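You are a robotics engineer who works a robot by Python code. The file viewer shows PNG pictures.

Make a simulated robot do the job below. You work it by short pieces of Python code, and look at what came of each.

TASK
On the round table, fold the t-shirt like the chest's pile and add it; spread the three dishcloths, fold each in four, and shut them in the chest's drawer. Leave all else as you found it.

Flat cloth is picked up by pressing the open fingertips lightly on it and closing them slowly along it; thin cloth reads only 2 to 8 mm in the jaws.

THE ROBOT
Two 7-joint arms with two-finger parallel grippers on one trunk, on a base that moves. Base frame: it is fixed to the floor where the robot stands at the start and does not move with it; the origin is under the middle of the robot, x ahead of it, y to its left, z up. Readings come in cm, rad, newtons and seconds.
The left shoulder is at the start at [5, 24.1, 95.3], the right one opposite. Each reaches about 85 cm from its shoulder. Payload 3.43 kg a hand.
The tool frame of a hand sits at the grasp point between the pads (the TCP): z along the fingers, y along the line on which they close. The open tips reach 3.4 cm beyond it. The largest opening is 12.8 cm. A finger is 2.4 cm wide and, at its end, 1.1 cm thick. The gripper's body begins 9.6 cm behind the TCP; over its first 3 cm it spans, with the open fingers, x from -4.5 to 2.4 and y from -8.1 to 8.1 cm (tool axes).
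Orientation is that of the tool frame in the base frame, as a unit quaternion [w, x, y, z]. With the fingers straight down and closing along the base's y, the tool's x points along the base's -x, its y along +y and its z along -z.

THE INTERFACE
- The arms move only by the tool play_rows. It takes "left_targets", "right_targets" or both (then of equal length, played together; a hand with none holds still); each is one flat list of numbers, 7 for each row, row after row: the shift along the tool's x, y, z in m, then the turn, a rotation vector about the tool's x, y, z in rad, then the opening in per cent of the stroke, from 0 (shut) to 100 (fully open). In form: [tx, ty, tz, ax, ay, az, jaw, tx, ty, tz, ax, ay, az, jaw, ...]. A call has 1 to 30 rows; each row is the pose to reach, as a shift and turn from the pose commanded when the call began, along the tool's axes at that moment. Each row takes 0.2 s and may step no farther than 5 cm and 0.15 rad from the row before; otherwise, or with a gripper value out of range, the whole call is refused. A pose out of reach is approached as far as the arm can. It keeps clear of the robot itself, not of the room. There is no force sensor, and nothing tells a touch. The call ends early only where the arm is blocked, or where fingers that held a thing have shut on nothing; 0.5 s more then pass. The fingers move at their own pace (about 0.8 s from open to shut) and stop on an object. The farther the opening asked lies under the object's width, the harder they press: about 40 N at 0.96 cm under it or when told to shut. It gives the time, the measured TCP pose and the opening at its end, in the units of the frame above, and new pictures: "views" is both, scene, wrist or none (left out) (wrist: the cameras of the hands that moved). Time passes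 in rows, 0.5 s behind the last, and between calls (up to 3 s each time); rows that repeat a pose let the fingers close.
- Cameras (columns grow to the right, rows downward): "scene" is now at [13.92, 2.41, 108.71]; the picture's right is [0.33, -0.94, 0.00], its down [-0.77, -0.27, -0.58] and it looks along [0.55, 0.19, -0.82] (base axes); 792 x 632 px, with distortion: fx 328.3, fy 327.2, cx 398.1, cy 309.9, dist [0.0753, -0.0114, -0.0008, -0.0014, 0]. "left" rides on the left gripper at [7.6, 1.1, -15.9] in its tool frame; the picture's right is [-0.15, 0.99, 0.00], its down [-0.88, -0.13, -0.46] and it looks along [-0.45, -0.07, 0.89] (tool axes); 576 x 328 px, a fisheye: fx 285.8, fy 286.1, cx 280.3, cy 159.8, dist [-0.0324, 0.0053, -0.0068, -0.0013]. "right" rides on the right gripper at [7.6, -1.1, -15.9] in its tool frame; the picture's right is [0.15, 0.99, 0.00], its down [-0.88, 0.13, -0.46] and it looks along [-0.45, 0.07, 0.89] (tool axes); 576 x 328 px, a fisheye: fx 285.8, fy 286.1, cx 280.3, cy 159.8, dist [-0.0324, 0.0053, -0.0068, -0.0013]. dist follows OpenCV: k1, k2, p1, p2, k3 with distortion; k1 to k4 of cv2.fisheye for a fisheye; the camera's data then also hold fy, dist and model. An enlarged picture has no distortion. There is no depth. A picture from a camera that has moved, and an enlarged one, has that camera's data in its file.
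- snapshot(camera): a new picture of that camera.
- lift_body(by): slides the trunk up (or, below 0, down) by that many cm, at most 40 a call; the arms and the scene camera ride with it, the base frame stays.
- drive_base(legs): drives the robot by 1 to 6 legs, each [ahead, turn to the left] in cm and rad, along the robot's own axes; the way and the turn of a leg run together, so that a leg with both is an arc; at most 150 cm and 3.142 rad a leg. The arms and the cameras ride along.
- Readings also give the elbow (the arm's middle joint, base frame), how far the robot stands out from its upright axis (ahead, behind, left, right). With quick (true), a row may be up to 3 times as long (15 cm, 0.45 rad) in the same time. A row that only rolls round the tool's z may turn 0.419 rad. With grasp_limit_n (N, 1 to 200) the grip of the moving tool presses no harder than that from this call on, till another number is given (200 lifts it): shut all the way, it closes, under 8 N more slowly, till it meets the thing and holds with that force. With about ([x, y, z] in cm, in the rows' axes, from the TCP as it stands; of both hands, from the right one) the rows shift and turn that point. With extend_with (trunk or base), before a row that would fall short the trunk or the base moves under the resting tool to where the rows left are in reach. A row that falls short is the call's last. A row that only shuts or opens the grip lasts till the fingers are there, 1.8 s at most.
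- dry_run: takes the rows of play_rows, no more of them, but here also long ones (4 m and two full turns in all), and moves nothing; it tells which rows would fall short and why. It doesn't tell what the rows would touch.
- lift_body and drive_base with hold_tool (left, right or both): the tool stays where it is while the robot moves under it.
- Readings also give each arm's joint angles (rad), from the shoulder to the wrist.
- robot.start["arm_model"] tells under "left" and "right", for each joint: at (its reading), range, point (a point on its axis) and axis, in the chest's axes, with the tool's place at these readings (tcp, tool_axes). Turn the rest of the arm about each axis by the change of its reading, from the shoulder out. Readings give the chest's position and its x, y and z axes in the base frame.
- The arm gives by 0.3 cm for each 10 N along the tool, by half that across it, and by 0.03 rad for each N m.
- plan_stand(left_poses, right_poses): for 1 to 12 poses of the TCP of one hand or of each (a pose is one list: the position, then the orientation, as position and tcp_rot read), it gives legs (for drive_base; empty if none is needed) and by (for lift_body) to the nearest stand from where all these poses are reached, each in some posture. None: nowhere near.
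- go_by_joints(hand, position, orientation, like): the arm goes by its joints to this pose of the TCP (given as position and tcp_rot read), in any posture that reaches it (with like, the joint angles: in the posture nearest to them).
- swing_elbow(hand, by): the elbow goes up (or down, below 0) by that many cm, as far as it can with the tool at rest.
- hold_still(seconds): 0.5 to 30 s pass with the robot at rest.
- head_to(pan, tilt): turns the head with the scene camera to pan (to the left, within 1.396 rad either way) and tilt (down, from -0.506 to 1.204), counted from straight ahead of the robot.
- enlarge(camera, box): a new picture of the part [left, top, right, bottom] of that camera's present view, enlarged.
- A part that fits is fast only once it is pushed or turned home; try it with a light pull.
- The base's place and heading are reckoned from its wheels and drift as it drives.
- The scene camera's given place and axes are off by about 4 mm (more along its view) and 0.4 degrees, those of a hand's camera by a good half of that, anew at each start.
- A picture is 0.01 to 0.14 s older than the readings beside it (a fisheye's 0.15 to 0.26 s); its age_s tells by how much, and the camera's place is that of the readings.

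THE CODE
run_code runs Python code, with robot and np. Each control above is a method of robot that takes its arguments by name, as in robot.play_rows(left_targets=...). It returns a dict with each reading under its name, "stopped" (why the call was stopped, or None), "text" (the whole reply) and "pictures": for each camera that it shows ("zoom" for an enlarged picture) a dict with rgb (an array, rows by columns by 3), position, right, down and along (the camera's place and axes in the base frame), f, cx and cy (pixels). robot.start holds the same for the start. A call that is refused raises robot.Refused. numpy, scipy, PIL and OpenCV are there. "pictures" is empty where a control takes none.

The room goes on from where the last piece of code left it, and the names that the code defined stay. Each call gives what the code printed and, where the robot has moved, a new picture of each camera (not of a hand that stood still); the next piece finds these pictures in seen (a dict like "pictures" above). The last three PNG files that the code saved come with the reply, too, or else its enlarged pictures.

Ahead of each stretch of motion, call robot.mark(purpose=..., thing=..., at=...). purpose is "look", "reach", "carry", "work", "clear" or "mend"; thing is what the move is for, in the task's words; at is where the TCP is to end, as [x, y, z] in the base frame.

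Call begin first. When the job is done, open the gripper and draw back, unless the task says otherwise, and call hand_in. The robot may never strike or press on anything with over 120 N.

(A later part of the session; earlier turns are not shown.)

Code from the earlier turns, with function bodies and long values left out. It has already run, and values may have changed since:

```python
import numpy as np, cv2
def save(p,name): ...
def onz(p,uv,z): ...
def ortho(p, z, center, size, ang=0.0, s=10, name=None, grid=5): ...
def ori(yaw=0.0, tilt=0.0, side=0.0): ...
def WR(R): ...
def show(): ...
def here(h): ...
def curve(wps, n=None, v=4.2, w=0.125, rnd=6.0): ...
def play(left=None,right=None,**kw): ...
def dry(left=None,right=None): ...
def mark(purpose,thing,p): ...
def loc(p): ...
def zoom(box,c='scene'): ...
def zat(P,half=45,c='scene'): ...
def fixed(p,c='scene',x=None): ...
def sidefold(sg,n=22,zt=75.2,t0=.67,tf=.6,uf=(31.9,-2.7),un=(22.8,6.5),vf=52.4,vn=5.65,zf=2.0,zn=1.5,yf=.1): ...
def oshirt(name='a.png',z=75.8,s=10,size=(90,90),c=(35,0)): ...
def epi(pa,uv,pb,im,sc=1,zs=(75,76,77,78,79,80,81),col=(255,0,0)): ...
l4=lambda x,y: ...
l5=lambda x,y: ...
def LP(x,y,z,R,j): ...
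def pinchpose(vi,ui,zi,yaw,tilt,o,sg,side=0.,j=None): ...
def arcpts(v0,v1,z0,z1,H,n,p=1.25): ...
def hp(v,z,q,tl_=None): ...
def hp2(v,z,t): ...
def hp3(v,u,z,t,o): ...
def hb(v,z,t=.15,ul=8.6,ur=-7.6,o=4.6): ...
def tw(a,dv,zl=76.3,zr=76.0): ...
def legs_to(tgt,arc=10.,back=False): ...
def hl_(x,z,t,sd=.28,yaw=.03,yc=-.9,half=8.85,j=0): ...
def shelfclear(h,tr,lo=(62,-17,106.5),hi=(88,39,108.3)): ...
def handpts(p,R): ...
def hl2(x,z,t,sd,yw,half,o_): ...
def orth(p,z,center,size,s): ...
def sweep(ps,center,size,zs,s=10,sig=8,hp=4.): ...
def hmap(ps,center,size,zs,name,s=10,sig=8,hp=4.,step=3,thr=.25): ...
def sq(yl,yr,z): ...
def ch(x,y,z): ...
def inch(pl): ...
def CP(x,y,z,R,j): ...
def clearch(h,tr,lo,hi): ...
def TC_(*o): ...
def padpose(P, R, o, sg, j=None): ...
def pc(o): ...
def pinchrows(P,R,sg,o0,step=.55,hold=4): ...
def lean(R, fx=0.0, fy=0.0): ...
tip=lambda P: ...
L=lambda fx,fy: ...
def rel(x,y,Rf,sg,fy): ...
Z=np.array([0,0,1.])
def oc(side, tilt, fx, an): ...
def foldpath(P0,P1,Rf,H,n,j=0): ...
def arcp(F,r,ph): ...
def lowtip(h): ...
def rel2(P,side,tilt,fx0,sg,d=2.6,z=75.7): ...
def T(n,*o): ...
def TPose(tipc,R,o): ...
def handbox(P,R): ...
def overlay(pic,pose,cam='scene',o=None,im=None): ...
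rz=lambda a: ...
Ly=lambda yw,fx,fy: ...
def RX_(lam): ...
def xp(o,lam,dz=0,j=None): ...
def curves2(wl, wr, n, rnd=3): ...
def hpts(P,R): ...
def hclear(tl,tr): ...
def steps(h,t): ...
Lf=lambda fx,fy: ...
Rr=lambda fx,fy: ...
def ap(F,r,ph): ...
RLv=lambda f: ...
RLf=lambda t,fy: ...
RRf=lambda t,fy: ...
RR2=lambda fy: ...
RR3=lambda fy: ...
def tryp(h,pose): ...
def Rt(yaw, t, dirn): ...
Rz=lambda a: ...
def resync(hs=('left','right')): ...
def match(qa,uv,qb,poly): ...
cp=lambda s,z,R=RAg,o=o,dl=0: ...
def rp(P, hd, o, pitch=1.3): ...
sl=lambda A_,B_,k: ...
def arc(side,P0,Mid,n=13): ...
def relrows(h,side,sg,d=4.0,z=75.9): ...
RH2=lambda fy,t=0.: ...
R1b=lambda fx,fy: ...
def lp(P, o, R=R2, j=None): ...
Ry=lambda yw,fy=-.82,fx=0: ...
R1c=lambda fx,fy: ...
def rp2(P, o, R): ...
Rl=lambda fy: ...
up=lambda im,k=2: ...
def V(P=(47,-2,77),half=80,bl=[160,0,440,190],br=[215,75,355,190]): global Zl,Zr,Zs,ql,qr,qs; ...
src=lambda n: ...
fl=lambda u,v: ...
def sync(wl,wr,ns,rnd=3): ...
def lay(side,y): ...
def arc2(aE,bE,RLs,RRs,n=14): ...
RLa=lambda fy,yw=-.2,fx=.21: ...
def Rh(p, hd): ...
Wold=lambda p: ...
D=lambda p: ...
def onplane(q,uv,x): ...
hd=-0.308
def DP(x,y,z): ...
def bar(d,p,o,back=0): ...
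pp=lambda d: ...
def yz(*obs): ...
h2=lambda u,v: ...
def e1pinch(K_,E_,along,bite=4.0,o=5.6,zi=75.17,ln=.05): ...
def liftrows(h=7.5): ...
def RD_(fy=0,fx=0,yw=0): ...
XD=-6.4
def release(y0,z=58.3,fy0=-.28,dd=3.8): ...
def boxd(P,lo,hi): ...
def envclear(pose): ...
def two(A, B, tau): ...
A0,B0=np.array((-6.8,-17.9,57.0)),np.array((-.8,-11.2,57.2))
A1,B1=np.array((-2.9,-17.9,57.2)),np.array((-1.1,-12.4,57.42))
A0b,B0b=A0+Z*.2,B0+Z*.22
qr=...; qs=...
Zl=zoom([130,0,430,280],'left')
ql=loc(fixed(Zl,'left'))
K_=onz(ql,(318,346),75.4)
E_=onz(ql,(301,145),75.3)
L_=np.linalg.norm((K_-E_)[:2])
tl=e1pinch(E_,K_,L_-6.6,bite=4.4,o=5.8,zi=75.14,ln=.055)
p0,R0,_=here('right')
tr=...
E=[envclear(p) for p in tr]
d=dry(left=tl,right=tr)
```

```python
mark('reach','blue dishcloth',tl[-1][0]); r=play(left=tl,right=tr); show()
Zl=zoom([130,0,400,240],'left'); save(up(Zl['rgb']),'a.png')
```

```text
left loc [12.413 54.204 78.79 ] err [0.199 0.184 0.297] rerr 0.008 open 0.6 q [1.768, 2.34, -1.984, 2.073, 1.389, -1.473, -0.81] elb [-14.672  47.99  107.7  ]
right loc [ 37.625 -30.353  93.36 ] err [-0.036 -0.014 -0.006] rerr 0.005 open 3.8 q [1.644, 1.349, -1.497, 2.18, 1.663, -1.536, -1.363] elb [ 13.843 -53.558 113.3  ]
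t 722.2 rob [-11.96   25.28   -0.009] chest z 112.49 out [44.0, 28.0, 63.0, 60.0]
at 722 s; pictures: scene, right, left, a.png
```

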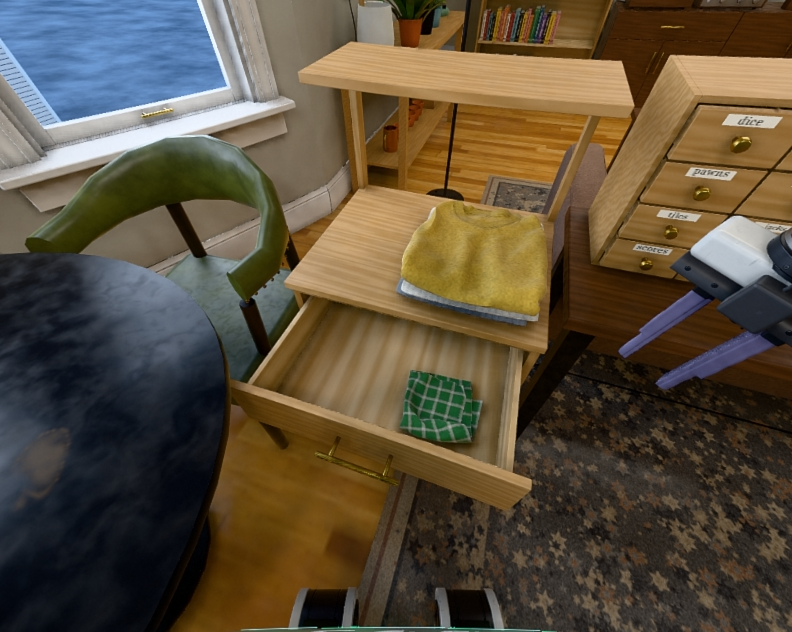

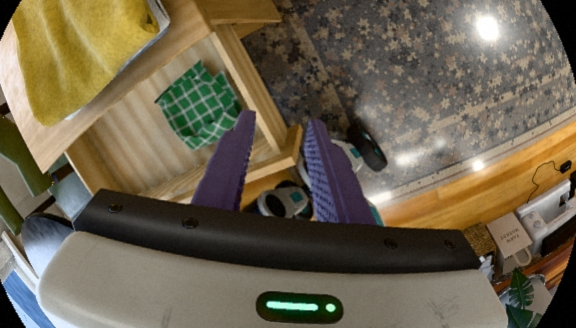

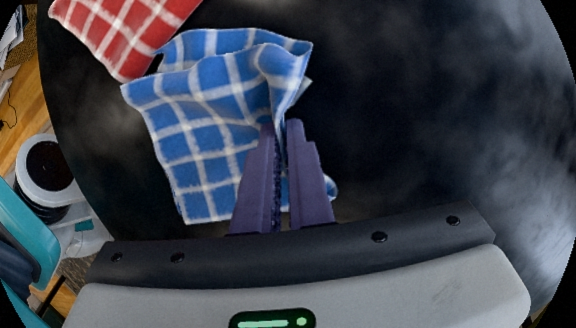

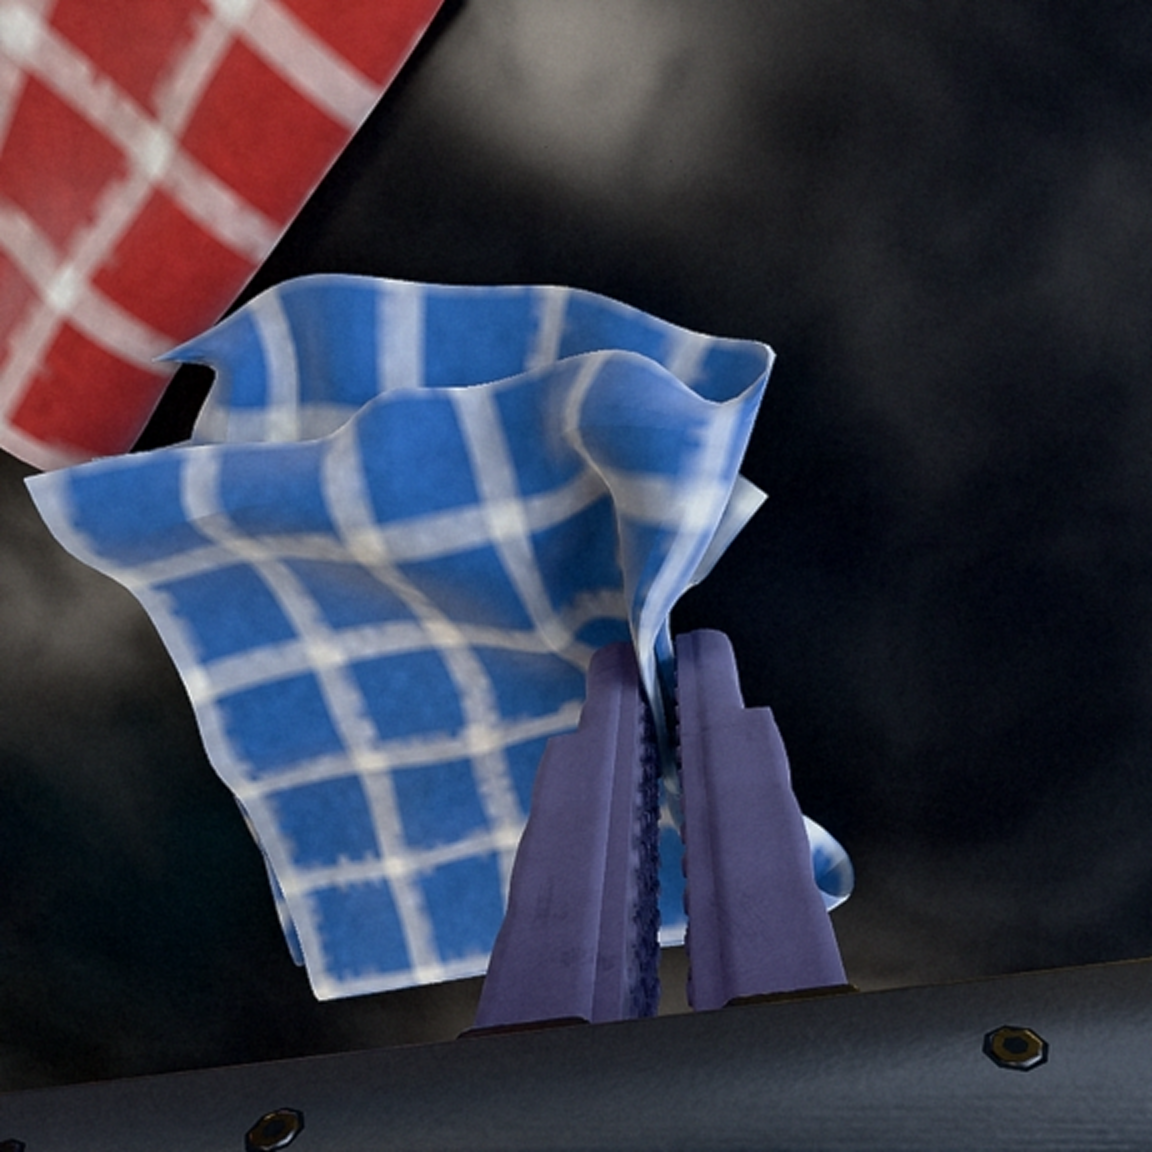

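```python
import inspect
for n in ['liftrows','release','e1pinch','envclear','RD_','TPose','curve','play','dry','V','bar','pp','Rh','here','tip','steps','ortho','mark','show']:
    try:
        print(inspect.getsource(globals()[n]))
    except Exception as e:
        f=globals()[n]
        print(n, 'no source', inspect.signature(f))
show()
```

```text
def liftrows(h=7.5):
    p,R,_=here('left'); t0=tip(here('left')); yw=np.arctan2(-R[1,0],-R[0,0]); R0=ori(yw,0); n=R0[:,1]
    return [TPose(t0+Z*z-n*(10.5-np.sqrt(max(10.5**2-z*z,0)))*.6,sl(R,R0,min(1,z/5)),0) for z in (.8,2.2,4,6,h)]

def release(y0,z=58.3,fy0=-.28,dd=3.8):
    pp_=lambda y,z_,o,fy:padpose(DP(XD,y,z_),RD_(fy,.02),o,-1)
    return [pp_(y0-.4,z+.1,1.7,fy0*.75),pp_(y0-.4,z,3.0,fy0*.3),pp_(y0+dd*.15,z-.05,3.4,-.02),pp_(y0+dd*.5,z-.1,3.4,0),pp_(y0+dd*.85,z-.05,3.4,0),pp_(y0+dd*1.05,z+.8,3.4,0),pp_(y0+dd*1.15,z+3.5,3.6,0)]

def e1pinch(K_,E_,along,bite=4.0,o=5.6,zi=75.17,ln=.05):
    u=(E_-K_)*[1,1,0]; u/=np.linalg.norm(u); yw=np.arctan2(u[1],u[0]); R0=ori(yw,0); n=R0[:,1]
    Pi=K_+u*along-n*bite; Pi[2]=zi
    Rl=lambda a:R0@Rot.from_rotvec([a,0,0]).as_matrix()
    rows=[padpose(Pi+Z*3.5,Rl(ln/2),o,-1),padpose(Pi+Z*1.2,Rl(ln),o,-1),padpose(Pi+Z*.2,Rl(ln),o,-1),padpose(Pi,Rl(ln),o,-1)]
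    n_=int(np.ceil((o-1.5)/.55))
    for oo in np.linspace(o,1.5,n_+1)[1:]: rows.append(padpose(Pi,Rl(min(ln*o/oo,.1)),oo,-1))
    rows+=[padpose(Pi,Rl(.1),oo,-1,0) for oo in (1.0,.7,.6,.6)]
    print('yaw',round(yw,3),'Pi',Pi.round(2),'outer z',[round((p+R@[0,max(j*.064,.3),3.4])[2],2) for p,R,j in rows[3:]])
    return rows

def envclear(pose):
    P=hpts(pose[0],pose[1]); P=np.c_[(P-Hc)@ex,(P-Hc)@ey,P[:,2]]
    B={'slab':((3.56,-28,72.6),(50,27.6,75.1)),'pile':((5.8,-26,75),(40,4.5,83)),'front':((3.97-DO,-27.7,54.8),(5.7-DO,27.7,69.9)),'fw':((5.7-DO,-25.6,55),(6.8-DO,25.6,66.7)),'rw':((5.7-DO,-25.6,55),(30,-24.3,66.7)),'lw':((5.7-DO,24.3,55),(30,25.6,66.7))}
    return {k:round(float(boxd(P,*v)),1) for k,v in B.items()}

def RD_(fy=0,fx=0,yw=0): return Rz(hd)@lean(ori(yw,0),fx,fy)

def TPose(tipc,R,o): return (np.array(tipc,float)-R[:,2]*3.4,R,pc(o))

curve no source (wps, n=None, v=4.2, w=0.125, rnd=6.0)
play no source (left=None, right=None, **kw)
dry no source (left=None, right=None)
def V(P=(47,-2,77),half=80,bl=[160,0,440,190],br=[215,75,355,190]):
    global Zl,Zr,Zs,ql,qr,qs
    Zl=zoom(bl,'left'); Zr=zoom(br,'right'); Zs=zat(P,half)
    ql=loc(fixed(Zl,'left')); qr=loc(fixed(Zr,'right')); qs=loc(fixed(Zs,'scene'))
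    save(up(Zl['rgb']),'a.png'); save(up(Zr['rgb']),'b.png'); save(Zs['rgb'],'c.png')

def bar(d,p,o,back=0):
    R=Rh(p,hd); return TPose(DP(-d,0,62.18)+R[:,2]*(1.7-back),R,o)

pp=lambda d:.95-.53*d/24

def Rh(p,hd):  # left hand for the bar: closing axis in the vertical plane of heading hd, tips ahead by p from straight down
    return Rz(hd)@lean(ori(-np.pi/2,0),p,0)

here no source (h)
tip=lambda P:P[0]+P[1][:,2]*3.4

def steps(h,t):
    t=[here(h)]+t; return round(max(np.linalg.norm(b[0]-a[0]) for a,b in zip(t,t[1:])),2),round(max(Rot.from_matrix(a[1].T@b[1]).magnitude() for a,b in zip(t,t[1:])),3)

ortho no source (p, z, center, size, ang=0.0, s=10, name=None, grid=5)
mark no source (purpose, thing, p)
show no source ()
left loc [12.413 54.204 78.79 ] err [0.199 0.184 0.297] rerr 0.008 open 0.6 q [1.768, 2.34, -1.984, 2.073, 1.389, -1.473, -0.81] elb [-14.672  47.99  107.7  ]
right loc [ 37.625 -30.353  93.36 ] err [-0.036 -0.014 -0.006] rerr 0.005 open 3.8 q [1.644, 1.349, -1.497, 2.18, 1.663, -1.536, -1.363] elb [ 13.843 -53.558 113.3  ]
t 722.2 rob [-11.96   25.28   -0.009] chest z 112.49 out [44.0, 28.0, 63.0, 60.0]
at 722 s; pictures: none, as the robot has not moved
```

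```python
tl=liftrows()
print(steps('left',tl))
d=dry(left=tl); print(d['text'][:200])
mark('carry','blue dishcloth',tl[-1][0])
r=play(left=tl)
show()
V((12,54,79),half=110,bl=[120,20,460,300])
```

```text
(np.float64(2.13), 0.036)
every row is in reach
every row is in reach
left loc [11.011 52.161 86.07 ] err [0.01  0.014 0.06 ] rerr 0.006 open 0.57 q [1.726, 2.491, -1.716, 2.306, 1.443, -1.614, -0.761] elb [-18.143  44.749 108.6  ]
right loc [ 37.614 -30.323  93.38 ] err [-0.047  0.026  0.014] rerr 0.005 open 3.8 q [1.644, 1.349, -1.497, 2.18, 1.663, -1.538, -1.363] elb [ 13.943 -53.567 113.3  ]
t 723.7 rob [-11.96   25.29   -0.009] chest z 112.49 out [44.0, 28.0, 59.0, 60.0]
at 724 s; pictures: scene, left, a.png, b.png, c.png
```

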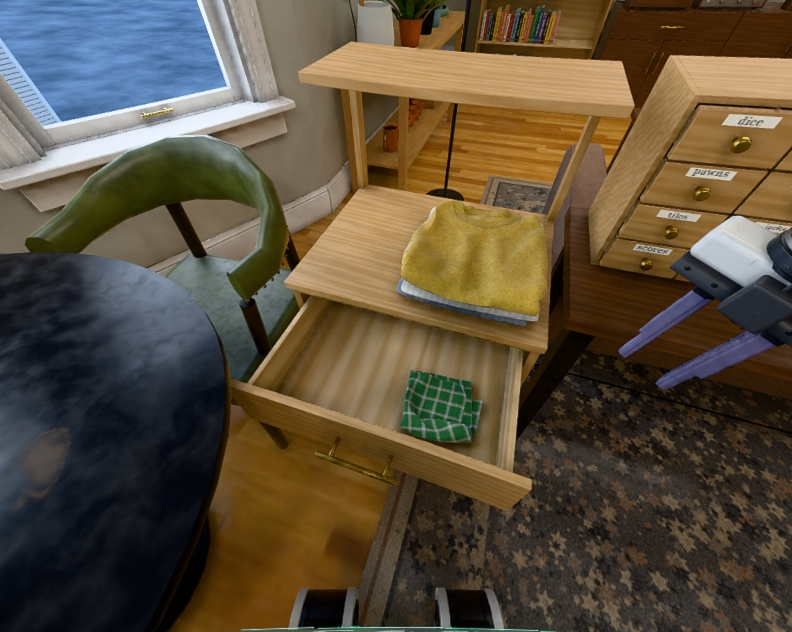

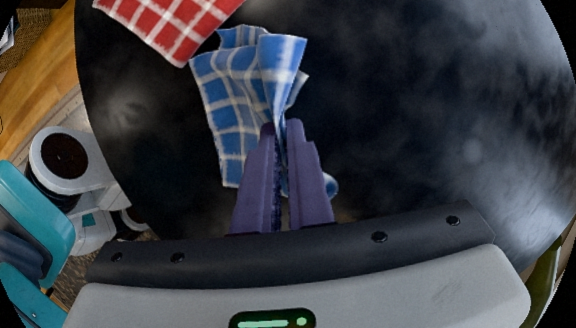

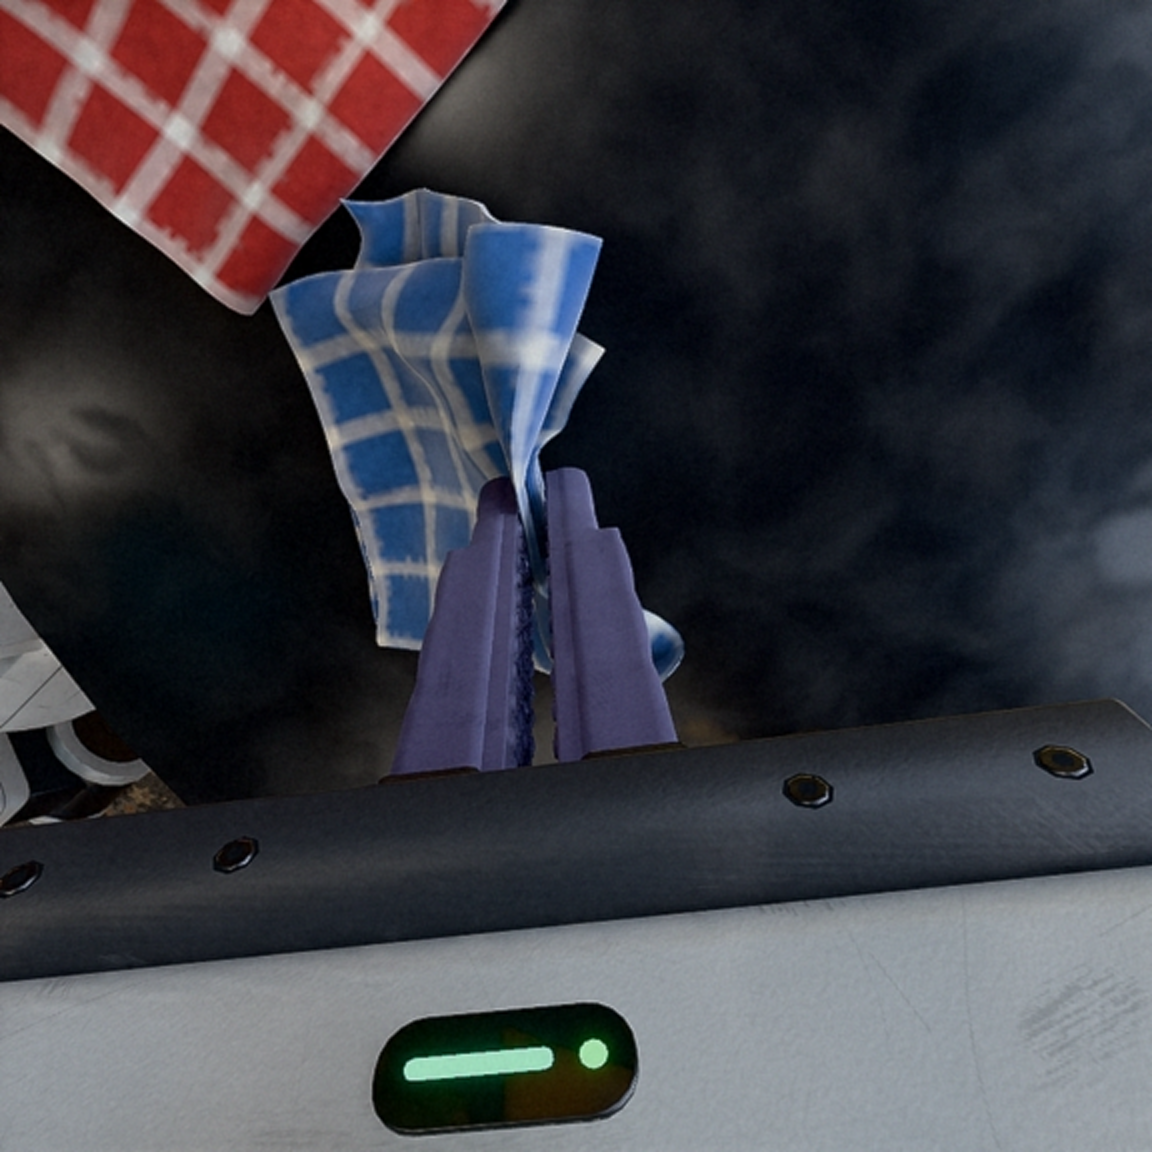

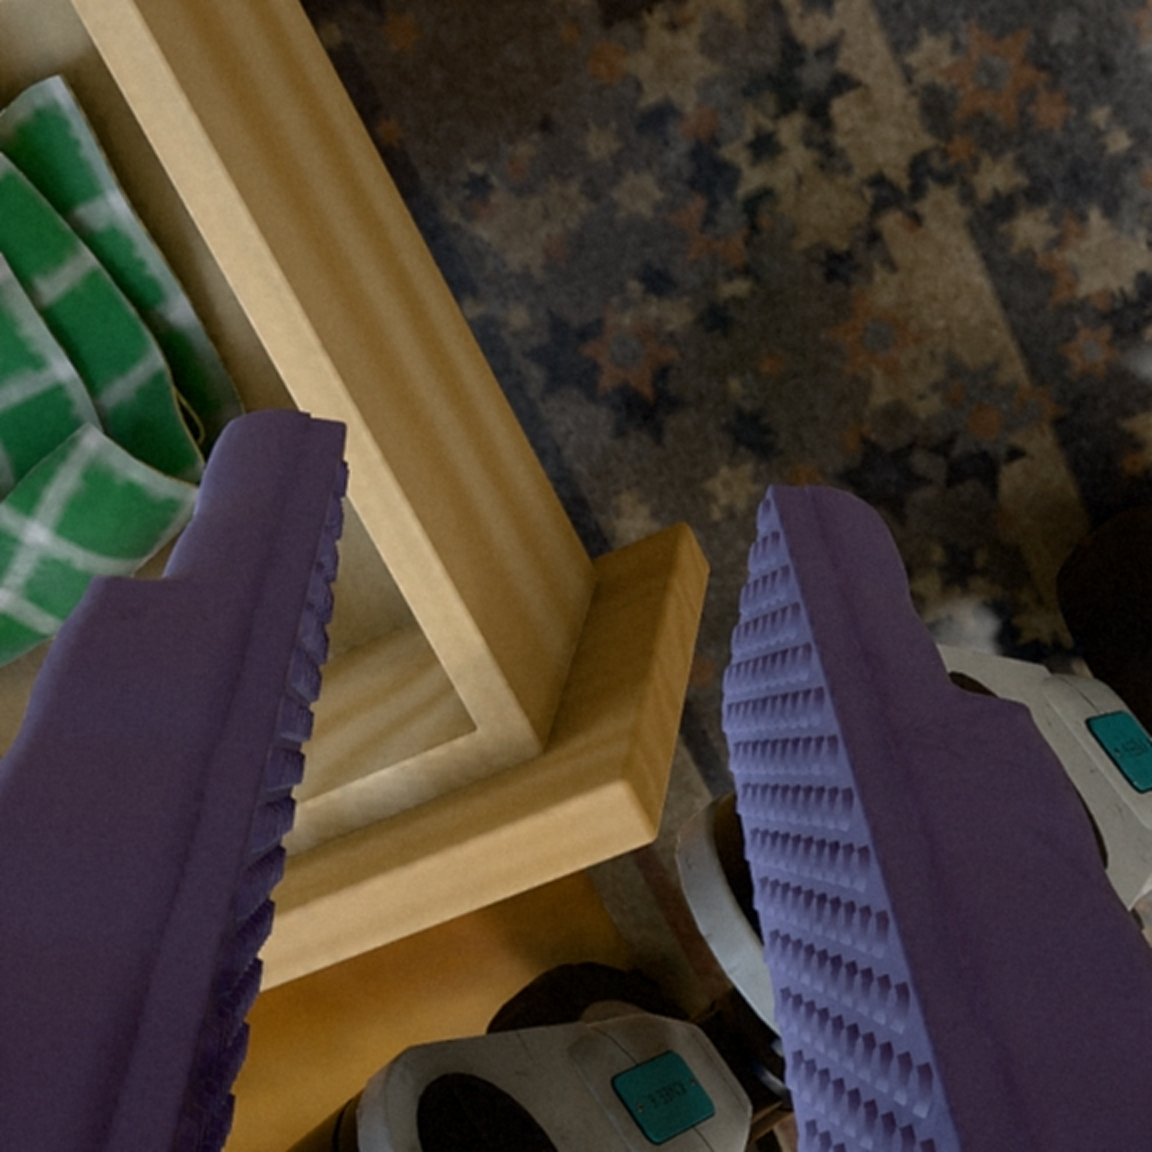

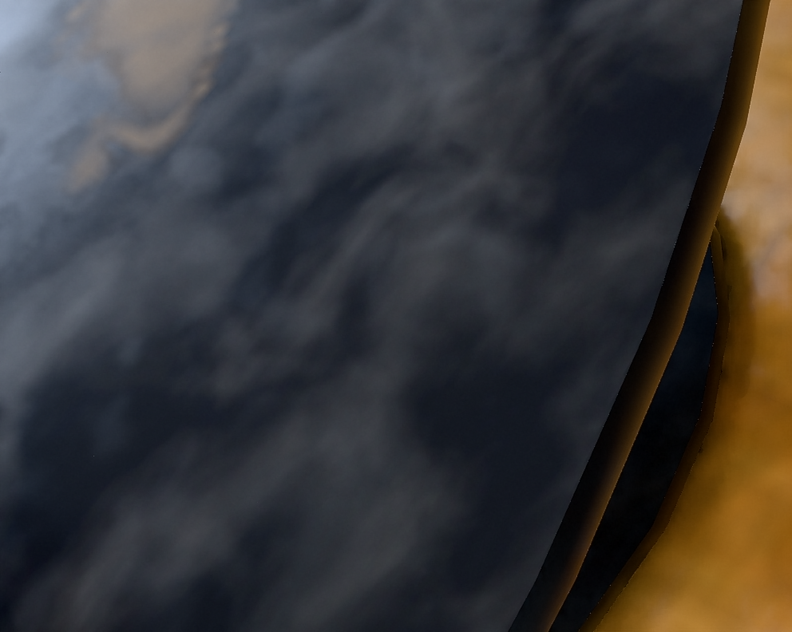

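```python
h=here('left'); t0=tip(h)
YB=14.0
wps=[h,TPose(t0+np.array([1.0,-1.0,6.3]),h[1],0),TPose(DP(-10,22,88.8),RD_(-.08),0),TPose(DP(XD-.5,-19.5+YB+3,80),RD_(-.22,.02),0),TPose(DP(XD,-19.5+YB,72.0),RD_(-.28,.03),0)]
tl=curve(wps,v=3.4,rnd=4)
print(len(tl),steps('left',tl))
for p in tl: print(D(tip(p)).round(1),min(envclear(p).values()))
d=dry(left=tl); print(d['text'][:300])
```

```text
28 (np.float64(3.33), 0.023)
[-58.3  35.4  84.2] 41.6
[-57.6  35.1  87.3] 42.0
[-55.6  34.5  88.8] 40.8
[-52.4  33.6  88.8] 38.0
[-49.2  32.7  88.8] 35.1
[-46.   31.8  88.8] 32.4
[-42.7  31.   88.8] 29.7
[-39.5  30.1  88.8] 27.3
[-36.3  29.2  88.8] 25.0
[-33.1  28.3  88.8] 23.0
[-29.9  27.4  88.8] 21.3
[-26.6  26.6  88.8] 20.0
[-23.4  25.7  88.8] 19.2
[-20.2  24.8  88.8] 18.9
[-17.   23.9  88.8] 18.9
[-13.8  23.   88.7] 19.4
[-10.8  21.9  88.6] 19.7
[-9.7 19.4 87.8] 18.3
[-9.3 16.2 86.6] 17.3
[-8.9 13.  85.5] 16.2
[-8.5  9.9 84.4] 15.2
[-8.1  6.7 83.2] 14.1
[-7.7  3.6 82.1] 13.2
[-7.3  0.4 81. ] 12.3
[-6.9 -2.3 79.5] 11.2
[-6.7 -3.8 76.6] 9.0
[-6.5 -4.9 73.5] 7.5
[-6.4 -5.5 72. ] 7.3
every row is in reach
every row is in reach
at 724 s; pictures: scene
```

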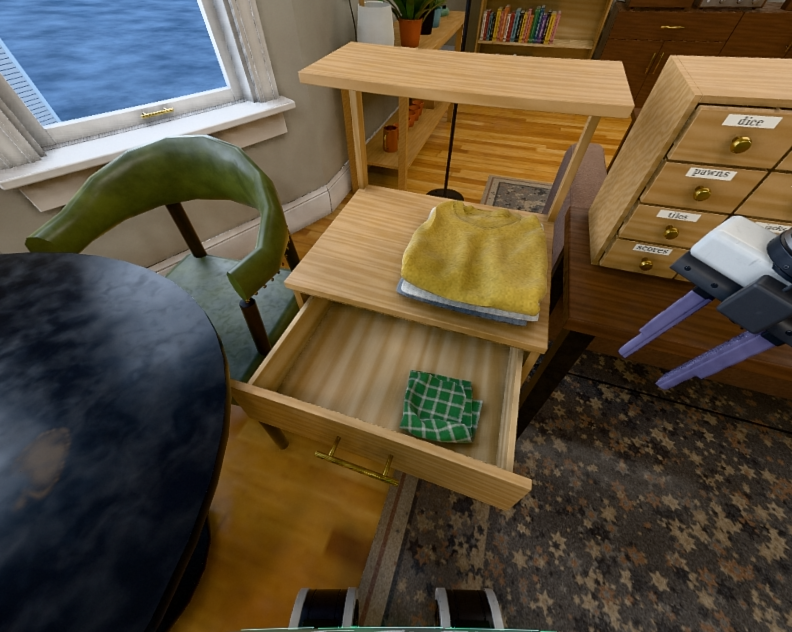

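```python
mark('carry','blue dishcloth',tl[-1][0])
r=play(left=tl)
show()
V(DP(XD,-5,64),half=75,bl=[140,20,440,280],br=[60,0,300,200])
```

```text
left loc [48.429 -1.944 75.27 ] err [-0.055 -0.003  0.004] rerr 0.005 open 0.55 q [1.257, 0.229, -1.573, 1.292, 1.484, -1.21, 0.724] elb [ 34.195  29.619 103.   ]
right loc [ 37.644 -30.282  93.34 ] err [-0.017  0.066 -0.026] rerr 0.005 open 3.8 q [1.67, 1.347, -1.527, 2.18, 1.665, -1.529, -1.363] elb [ 13.933 -53.567 113.5  ]
t 729.8 rob [-11.96   25.29   -0.009] chest z 112.5 out [54.0, 28.0, 35.0, 60.0]
at 730 s; pictures: scene, left, a.png, b.png, c.png
```

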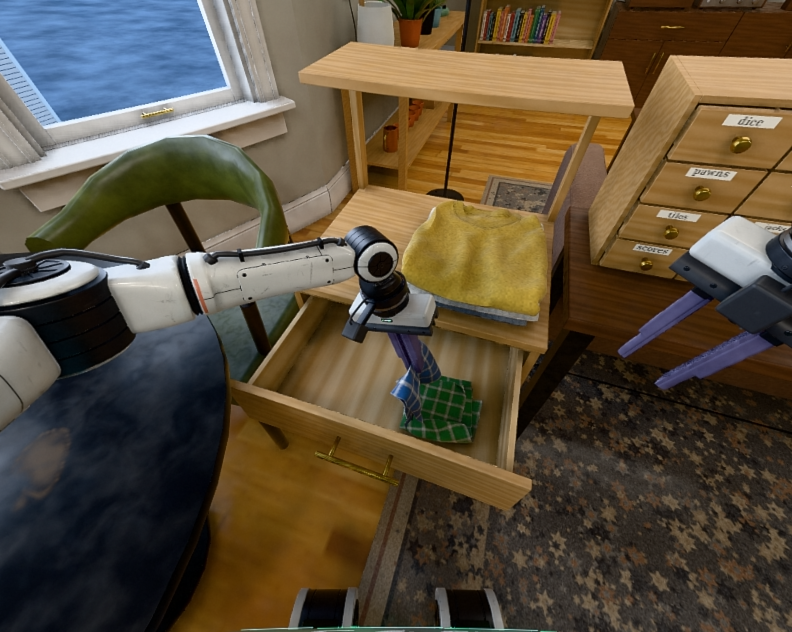

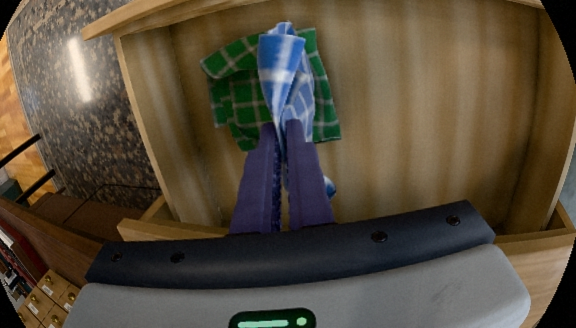

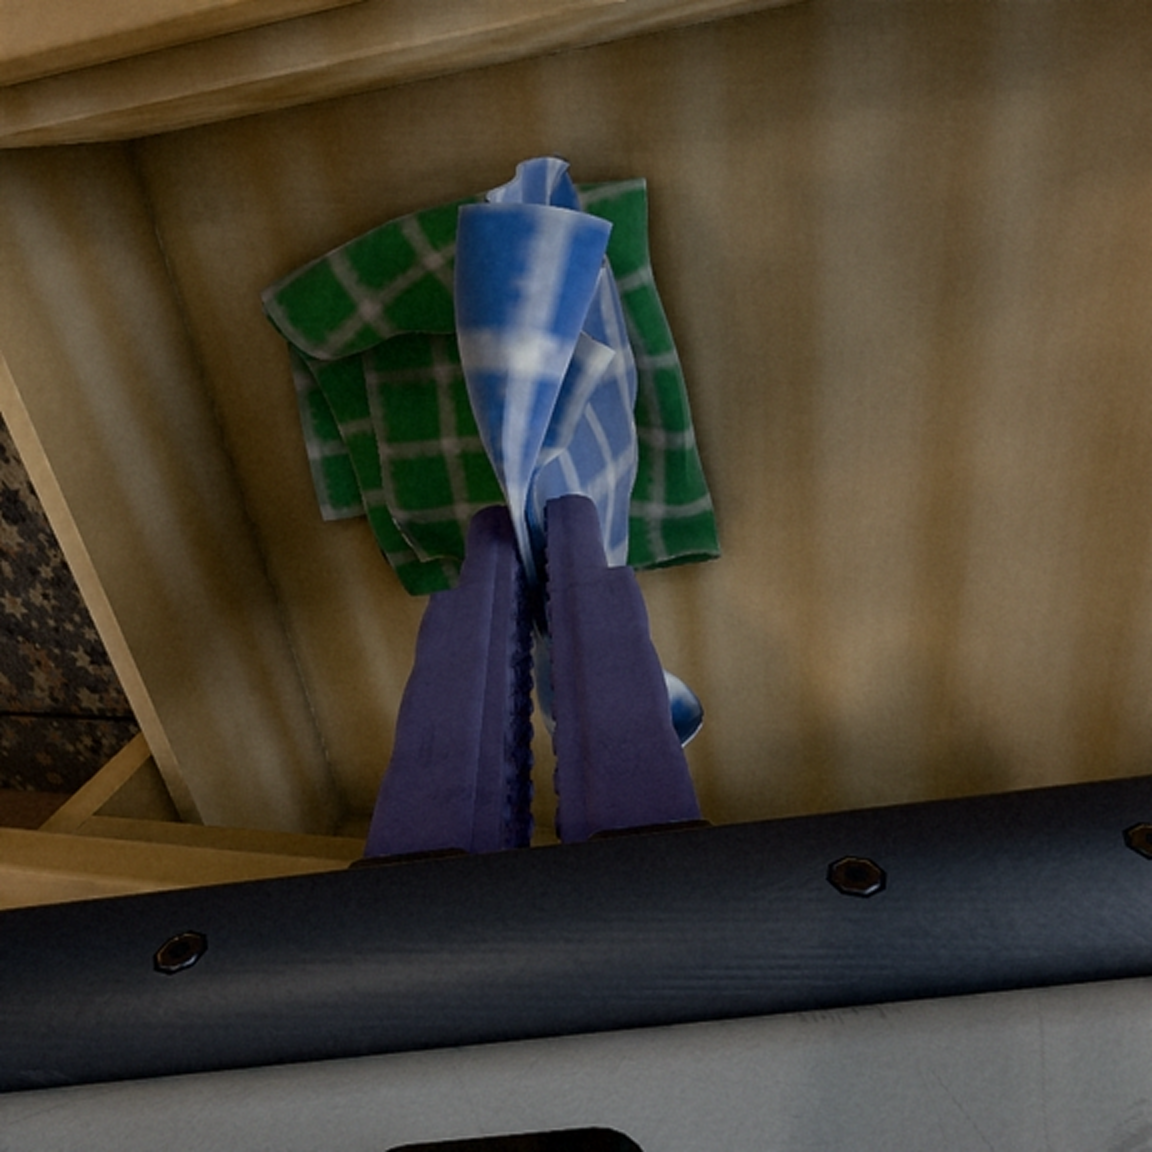

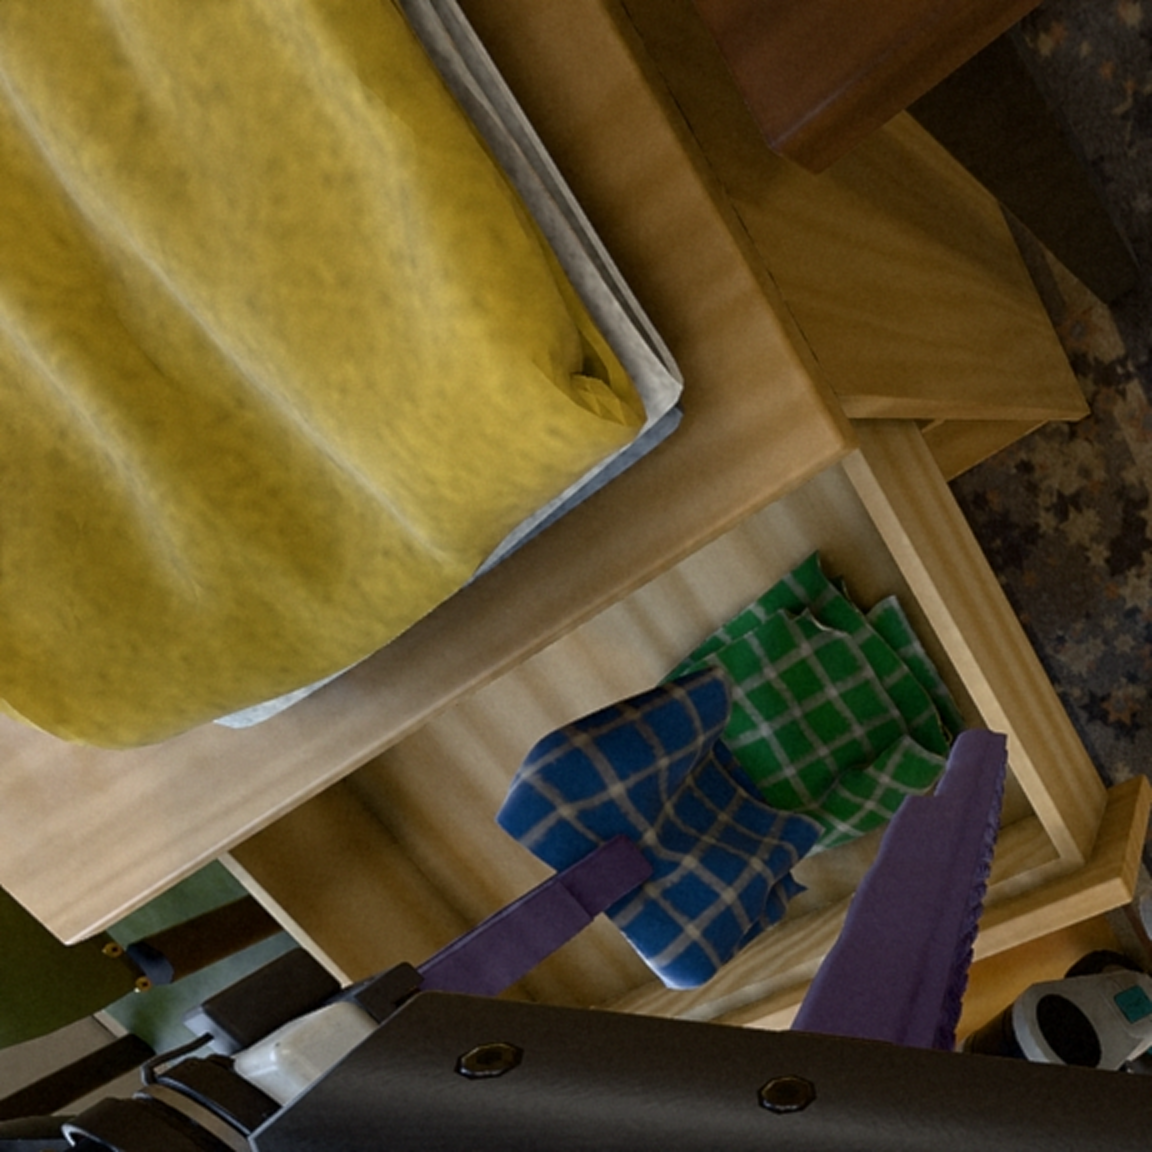

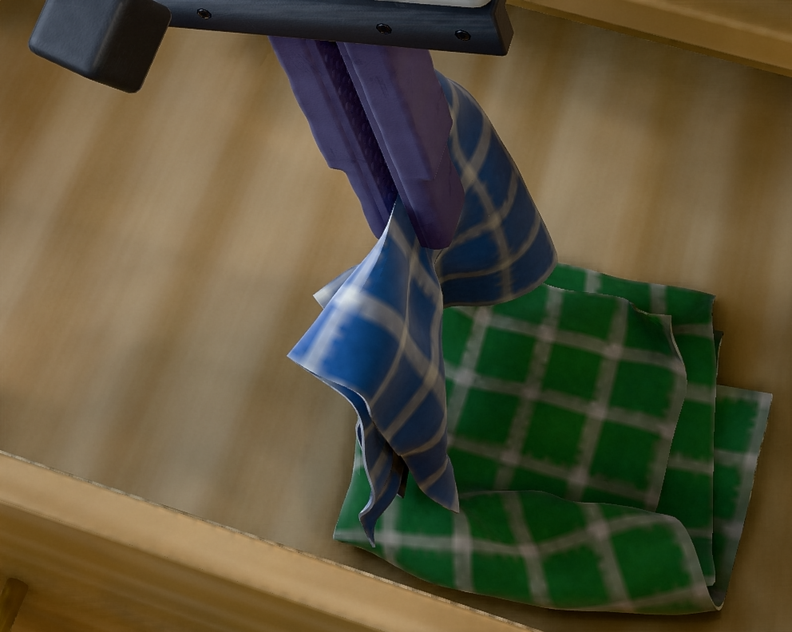

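```python
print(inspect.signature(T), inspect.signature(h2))
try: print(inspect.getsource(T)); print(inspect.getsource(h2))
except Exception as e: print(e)
def ray_(q,uv):
    d=np.array(q['along'])+np.array(q['right'])*(uv[0]-q['cx'])/q['f']+np.array(q['down'])*(uv[1]-q['cy'])/q['f']
    return np.array(q['position'],float),d/np.linalg.norm(d)
def tri_(*obs):
    A=np.zeros((3,3)); b=np.zeros(3); rs=[ray_(q,uv) for q,uv in obs]
    for o,d in rs:
        M=np.eye(3)-np.outer(d,d); A+=M; b+=M@o
    p=np.linalg.solve(A,b); e=[np.linalg.norm((np.eye(3)-np.outer(d,d))@(p-o)) for o,d in rs]
    return p,np.round(e,2)
for nm,a,b in [('low1',(373,545),(805,888)),('low2',(458,513),(820,828)),('roll',(290,355),(690,988)),('far',(556,262),(722,668))]:
    p,e=tri_((qs,a),(qr,h2(*b))); print(nm,D(p).round(1),e)
print(D(tip(here('left'))))
```

```text
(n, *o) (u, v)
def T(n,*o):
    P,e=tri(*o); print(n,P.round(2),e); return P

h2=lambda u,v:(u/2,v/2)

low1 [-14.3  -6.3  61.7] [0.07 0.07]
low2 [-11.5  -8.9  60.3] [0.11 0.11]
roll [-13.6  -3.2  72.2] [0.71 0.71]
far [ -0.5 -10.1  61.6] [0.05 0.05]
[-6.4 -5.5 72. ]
at 730 s; pictures: none, as the robot has not moved
```

```python
YB=16.0
path=[(-20.6,70.6),(-20.2,69.5),(-19.3,68.4),(-17.8,67.1),(-15.6,65.4),(-13.3,63.4),(-11.1,61.4),(-9.1,59.8),(-7.5,58.85),(-6.5,58.6)]
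tl=[TPose(DP(XD,y+YB,z),RD_(-.28,.03),0) for y,z in path]
print(steps('left',tl),[min(envclear(p).values()) for p in tl])
d=dry(left=tl); assert 'every row' in d['text']
mark('carry','blue dishcloth',tl[-1][0])
r=play(left=tl)
show()
V(DP(XD,2,59),half=75,bl=[120,20,440,280],br=[60,0,300,200])
```

```text
(np.float64(3.05), 0.0) [7.3, 6.8, 6.1, 5.5, 5.0, 5.0, 5.0, 5.0, 4.2, 3.2]
every row is in reach
left loc [53.031 12.388 61.85 ] err [-0.001  0.034 -0.016] rerr 0.003 open 0.57 q [1.042, 0.325, -1.539, 0.869, 1.557, -1.058, 0.157] elb [30.969 32.5   97.4  ]
right loc [ 37.644 -30.282  93.33 ] err [-0.017  0.056 -0.036] rerr 0.005 open 3.8 q [1.669, 1.349, -1.527, 2.18, 1.665, -1.529, -1.363] elb [ 13.933 -53.557 113.5  ]
t 733.2 rob [-11.96   25.28   -0.009] chest z 112.51 out [59.0, 28.0, 38.0, 60.0]
at 733 s; pictures: scene, left, a.png, b.png, c.png
```

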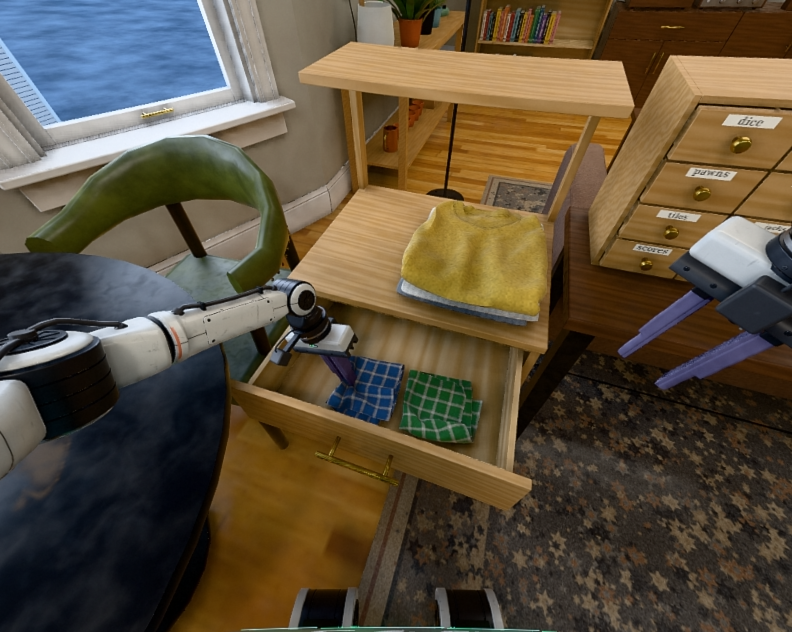

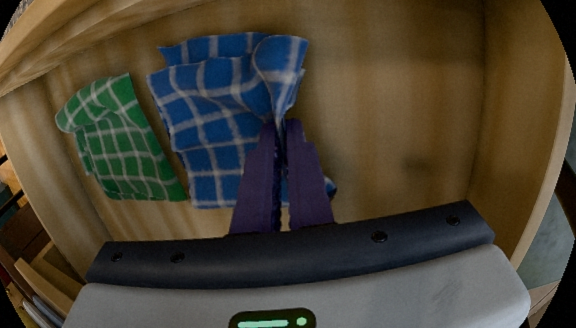

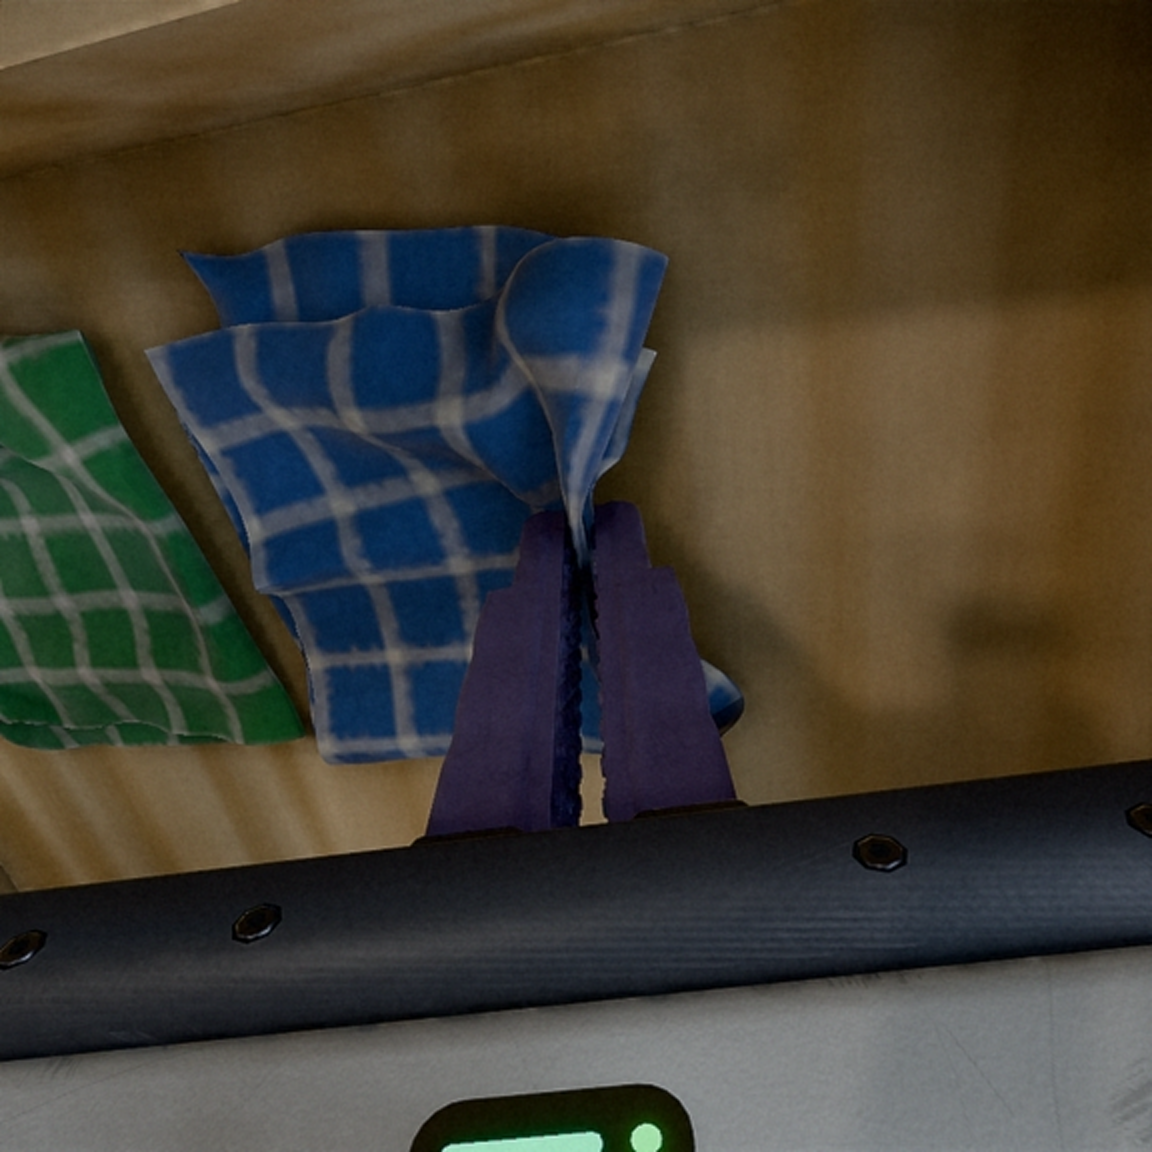

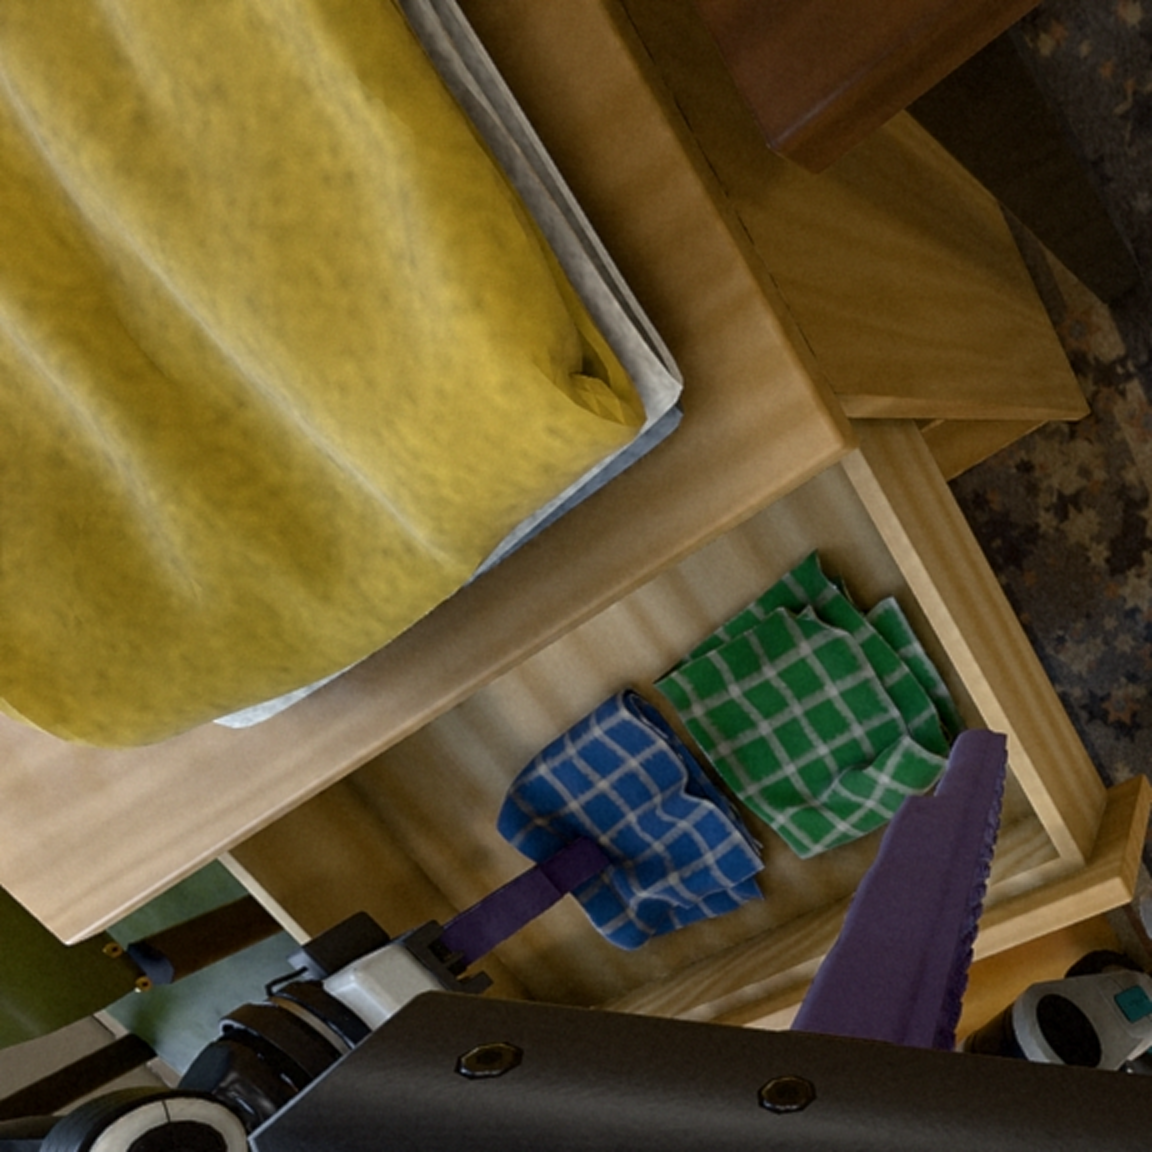

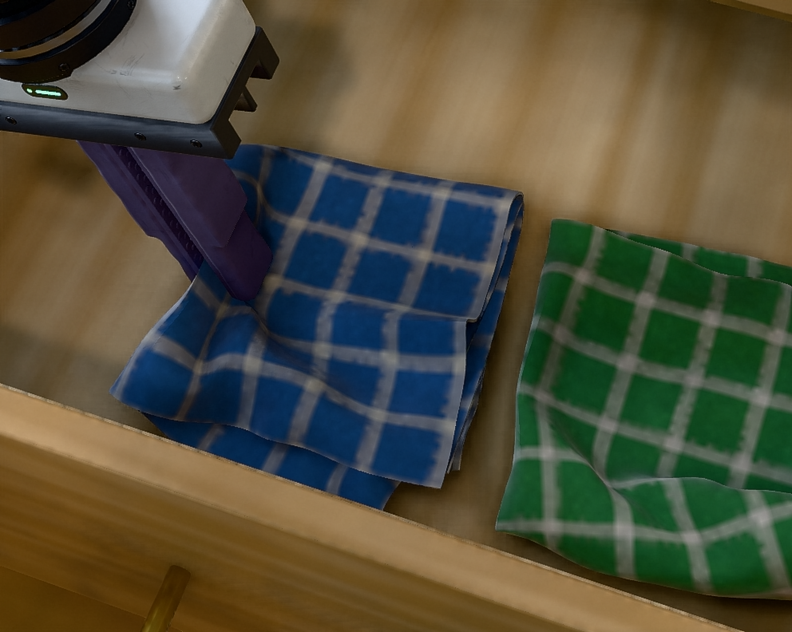

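```python
y0=9.5
pq=lambda y,z_,o,fy:padpose(DP(XD,y,z_),RD_(fy,.02),o,-1)
tl=[pq(y0-.35,58.7,1.7,-.25),pq(y0-.35,58.7,3.2,-.18),pq(y0-.3,58.7,4.6,-.12),pq(y0+.1,59.3,4.8,-.1),pq(y0+.6,61.5,4.8,-.08),pq(y0+1,65.5,4.8,-.06),pq(y0+1.2,69.5,4.8,-.04)]
print(steps('left',tl),[min(envclear(p).values()) for p in tl])
print([round((p+R@[0,j*.064,3.4])[2],2) for p,R,j in tl])
d=dry(left=tl); assert 'every row' in d['text']
mark('clear','blue dishcloth',tl[-1][0])
r=play(left=tl)
show()
V(DP(XD,3,59),half=75,bl=[120,20,440,280],br=[100,60,260,200])
```

```text
(np.float64(4.07), 0.07) [3.3, 3.8, 4.3, 4.8, 4.8, 5.5, 7.0]
[np.float64(58.3), np.float64(58.15), np.float64(58.17), np.float64(58.84), np.float64(61.14), np.float64(65.24), np.float64(69.33)]
every row is in reach
left loc [54.057 14.967 72.85 ] err [0.001 0.007 0.026] rerr 0.005 open 4.62 q [1.309, 0.438, -1.667, 1.237, 1.429, -1.262, 0.515] elb [ 32.849  35.807 104.8  ]
right loc [ 37.664 -30.292  93.34 ] err [-0.007  0.047 -0.026] rerr 0.005 open 3.8 q [1.67, 1.349, -1.527, 2.178, 1.667, -1.531, -1.363] elb [ 13.953 -53.557 113.4  ]
t 735.1 rob [-11.97   25.28   -0.009] chest z 112.46 out [59.0, 28.0, 42.0, 60.0]
at 735 s; pictures: scene, left, a.png, b.png, c.png
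```

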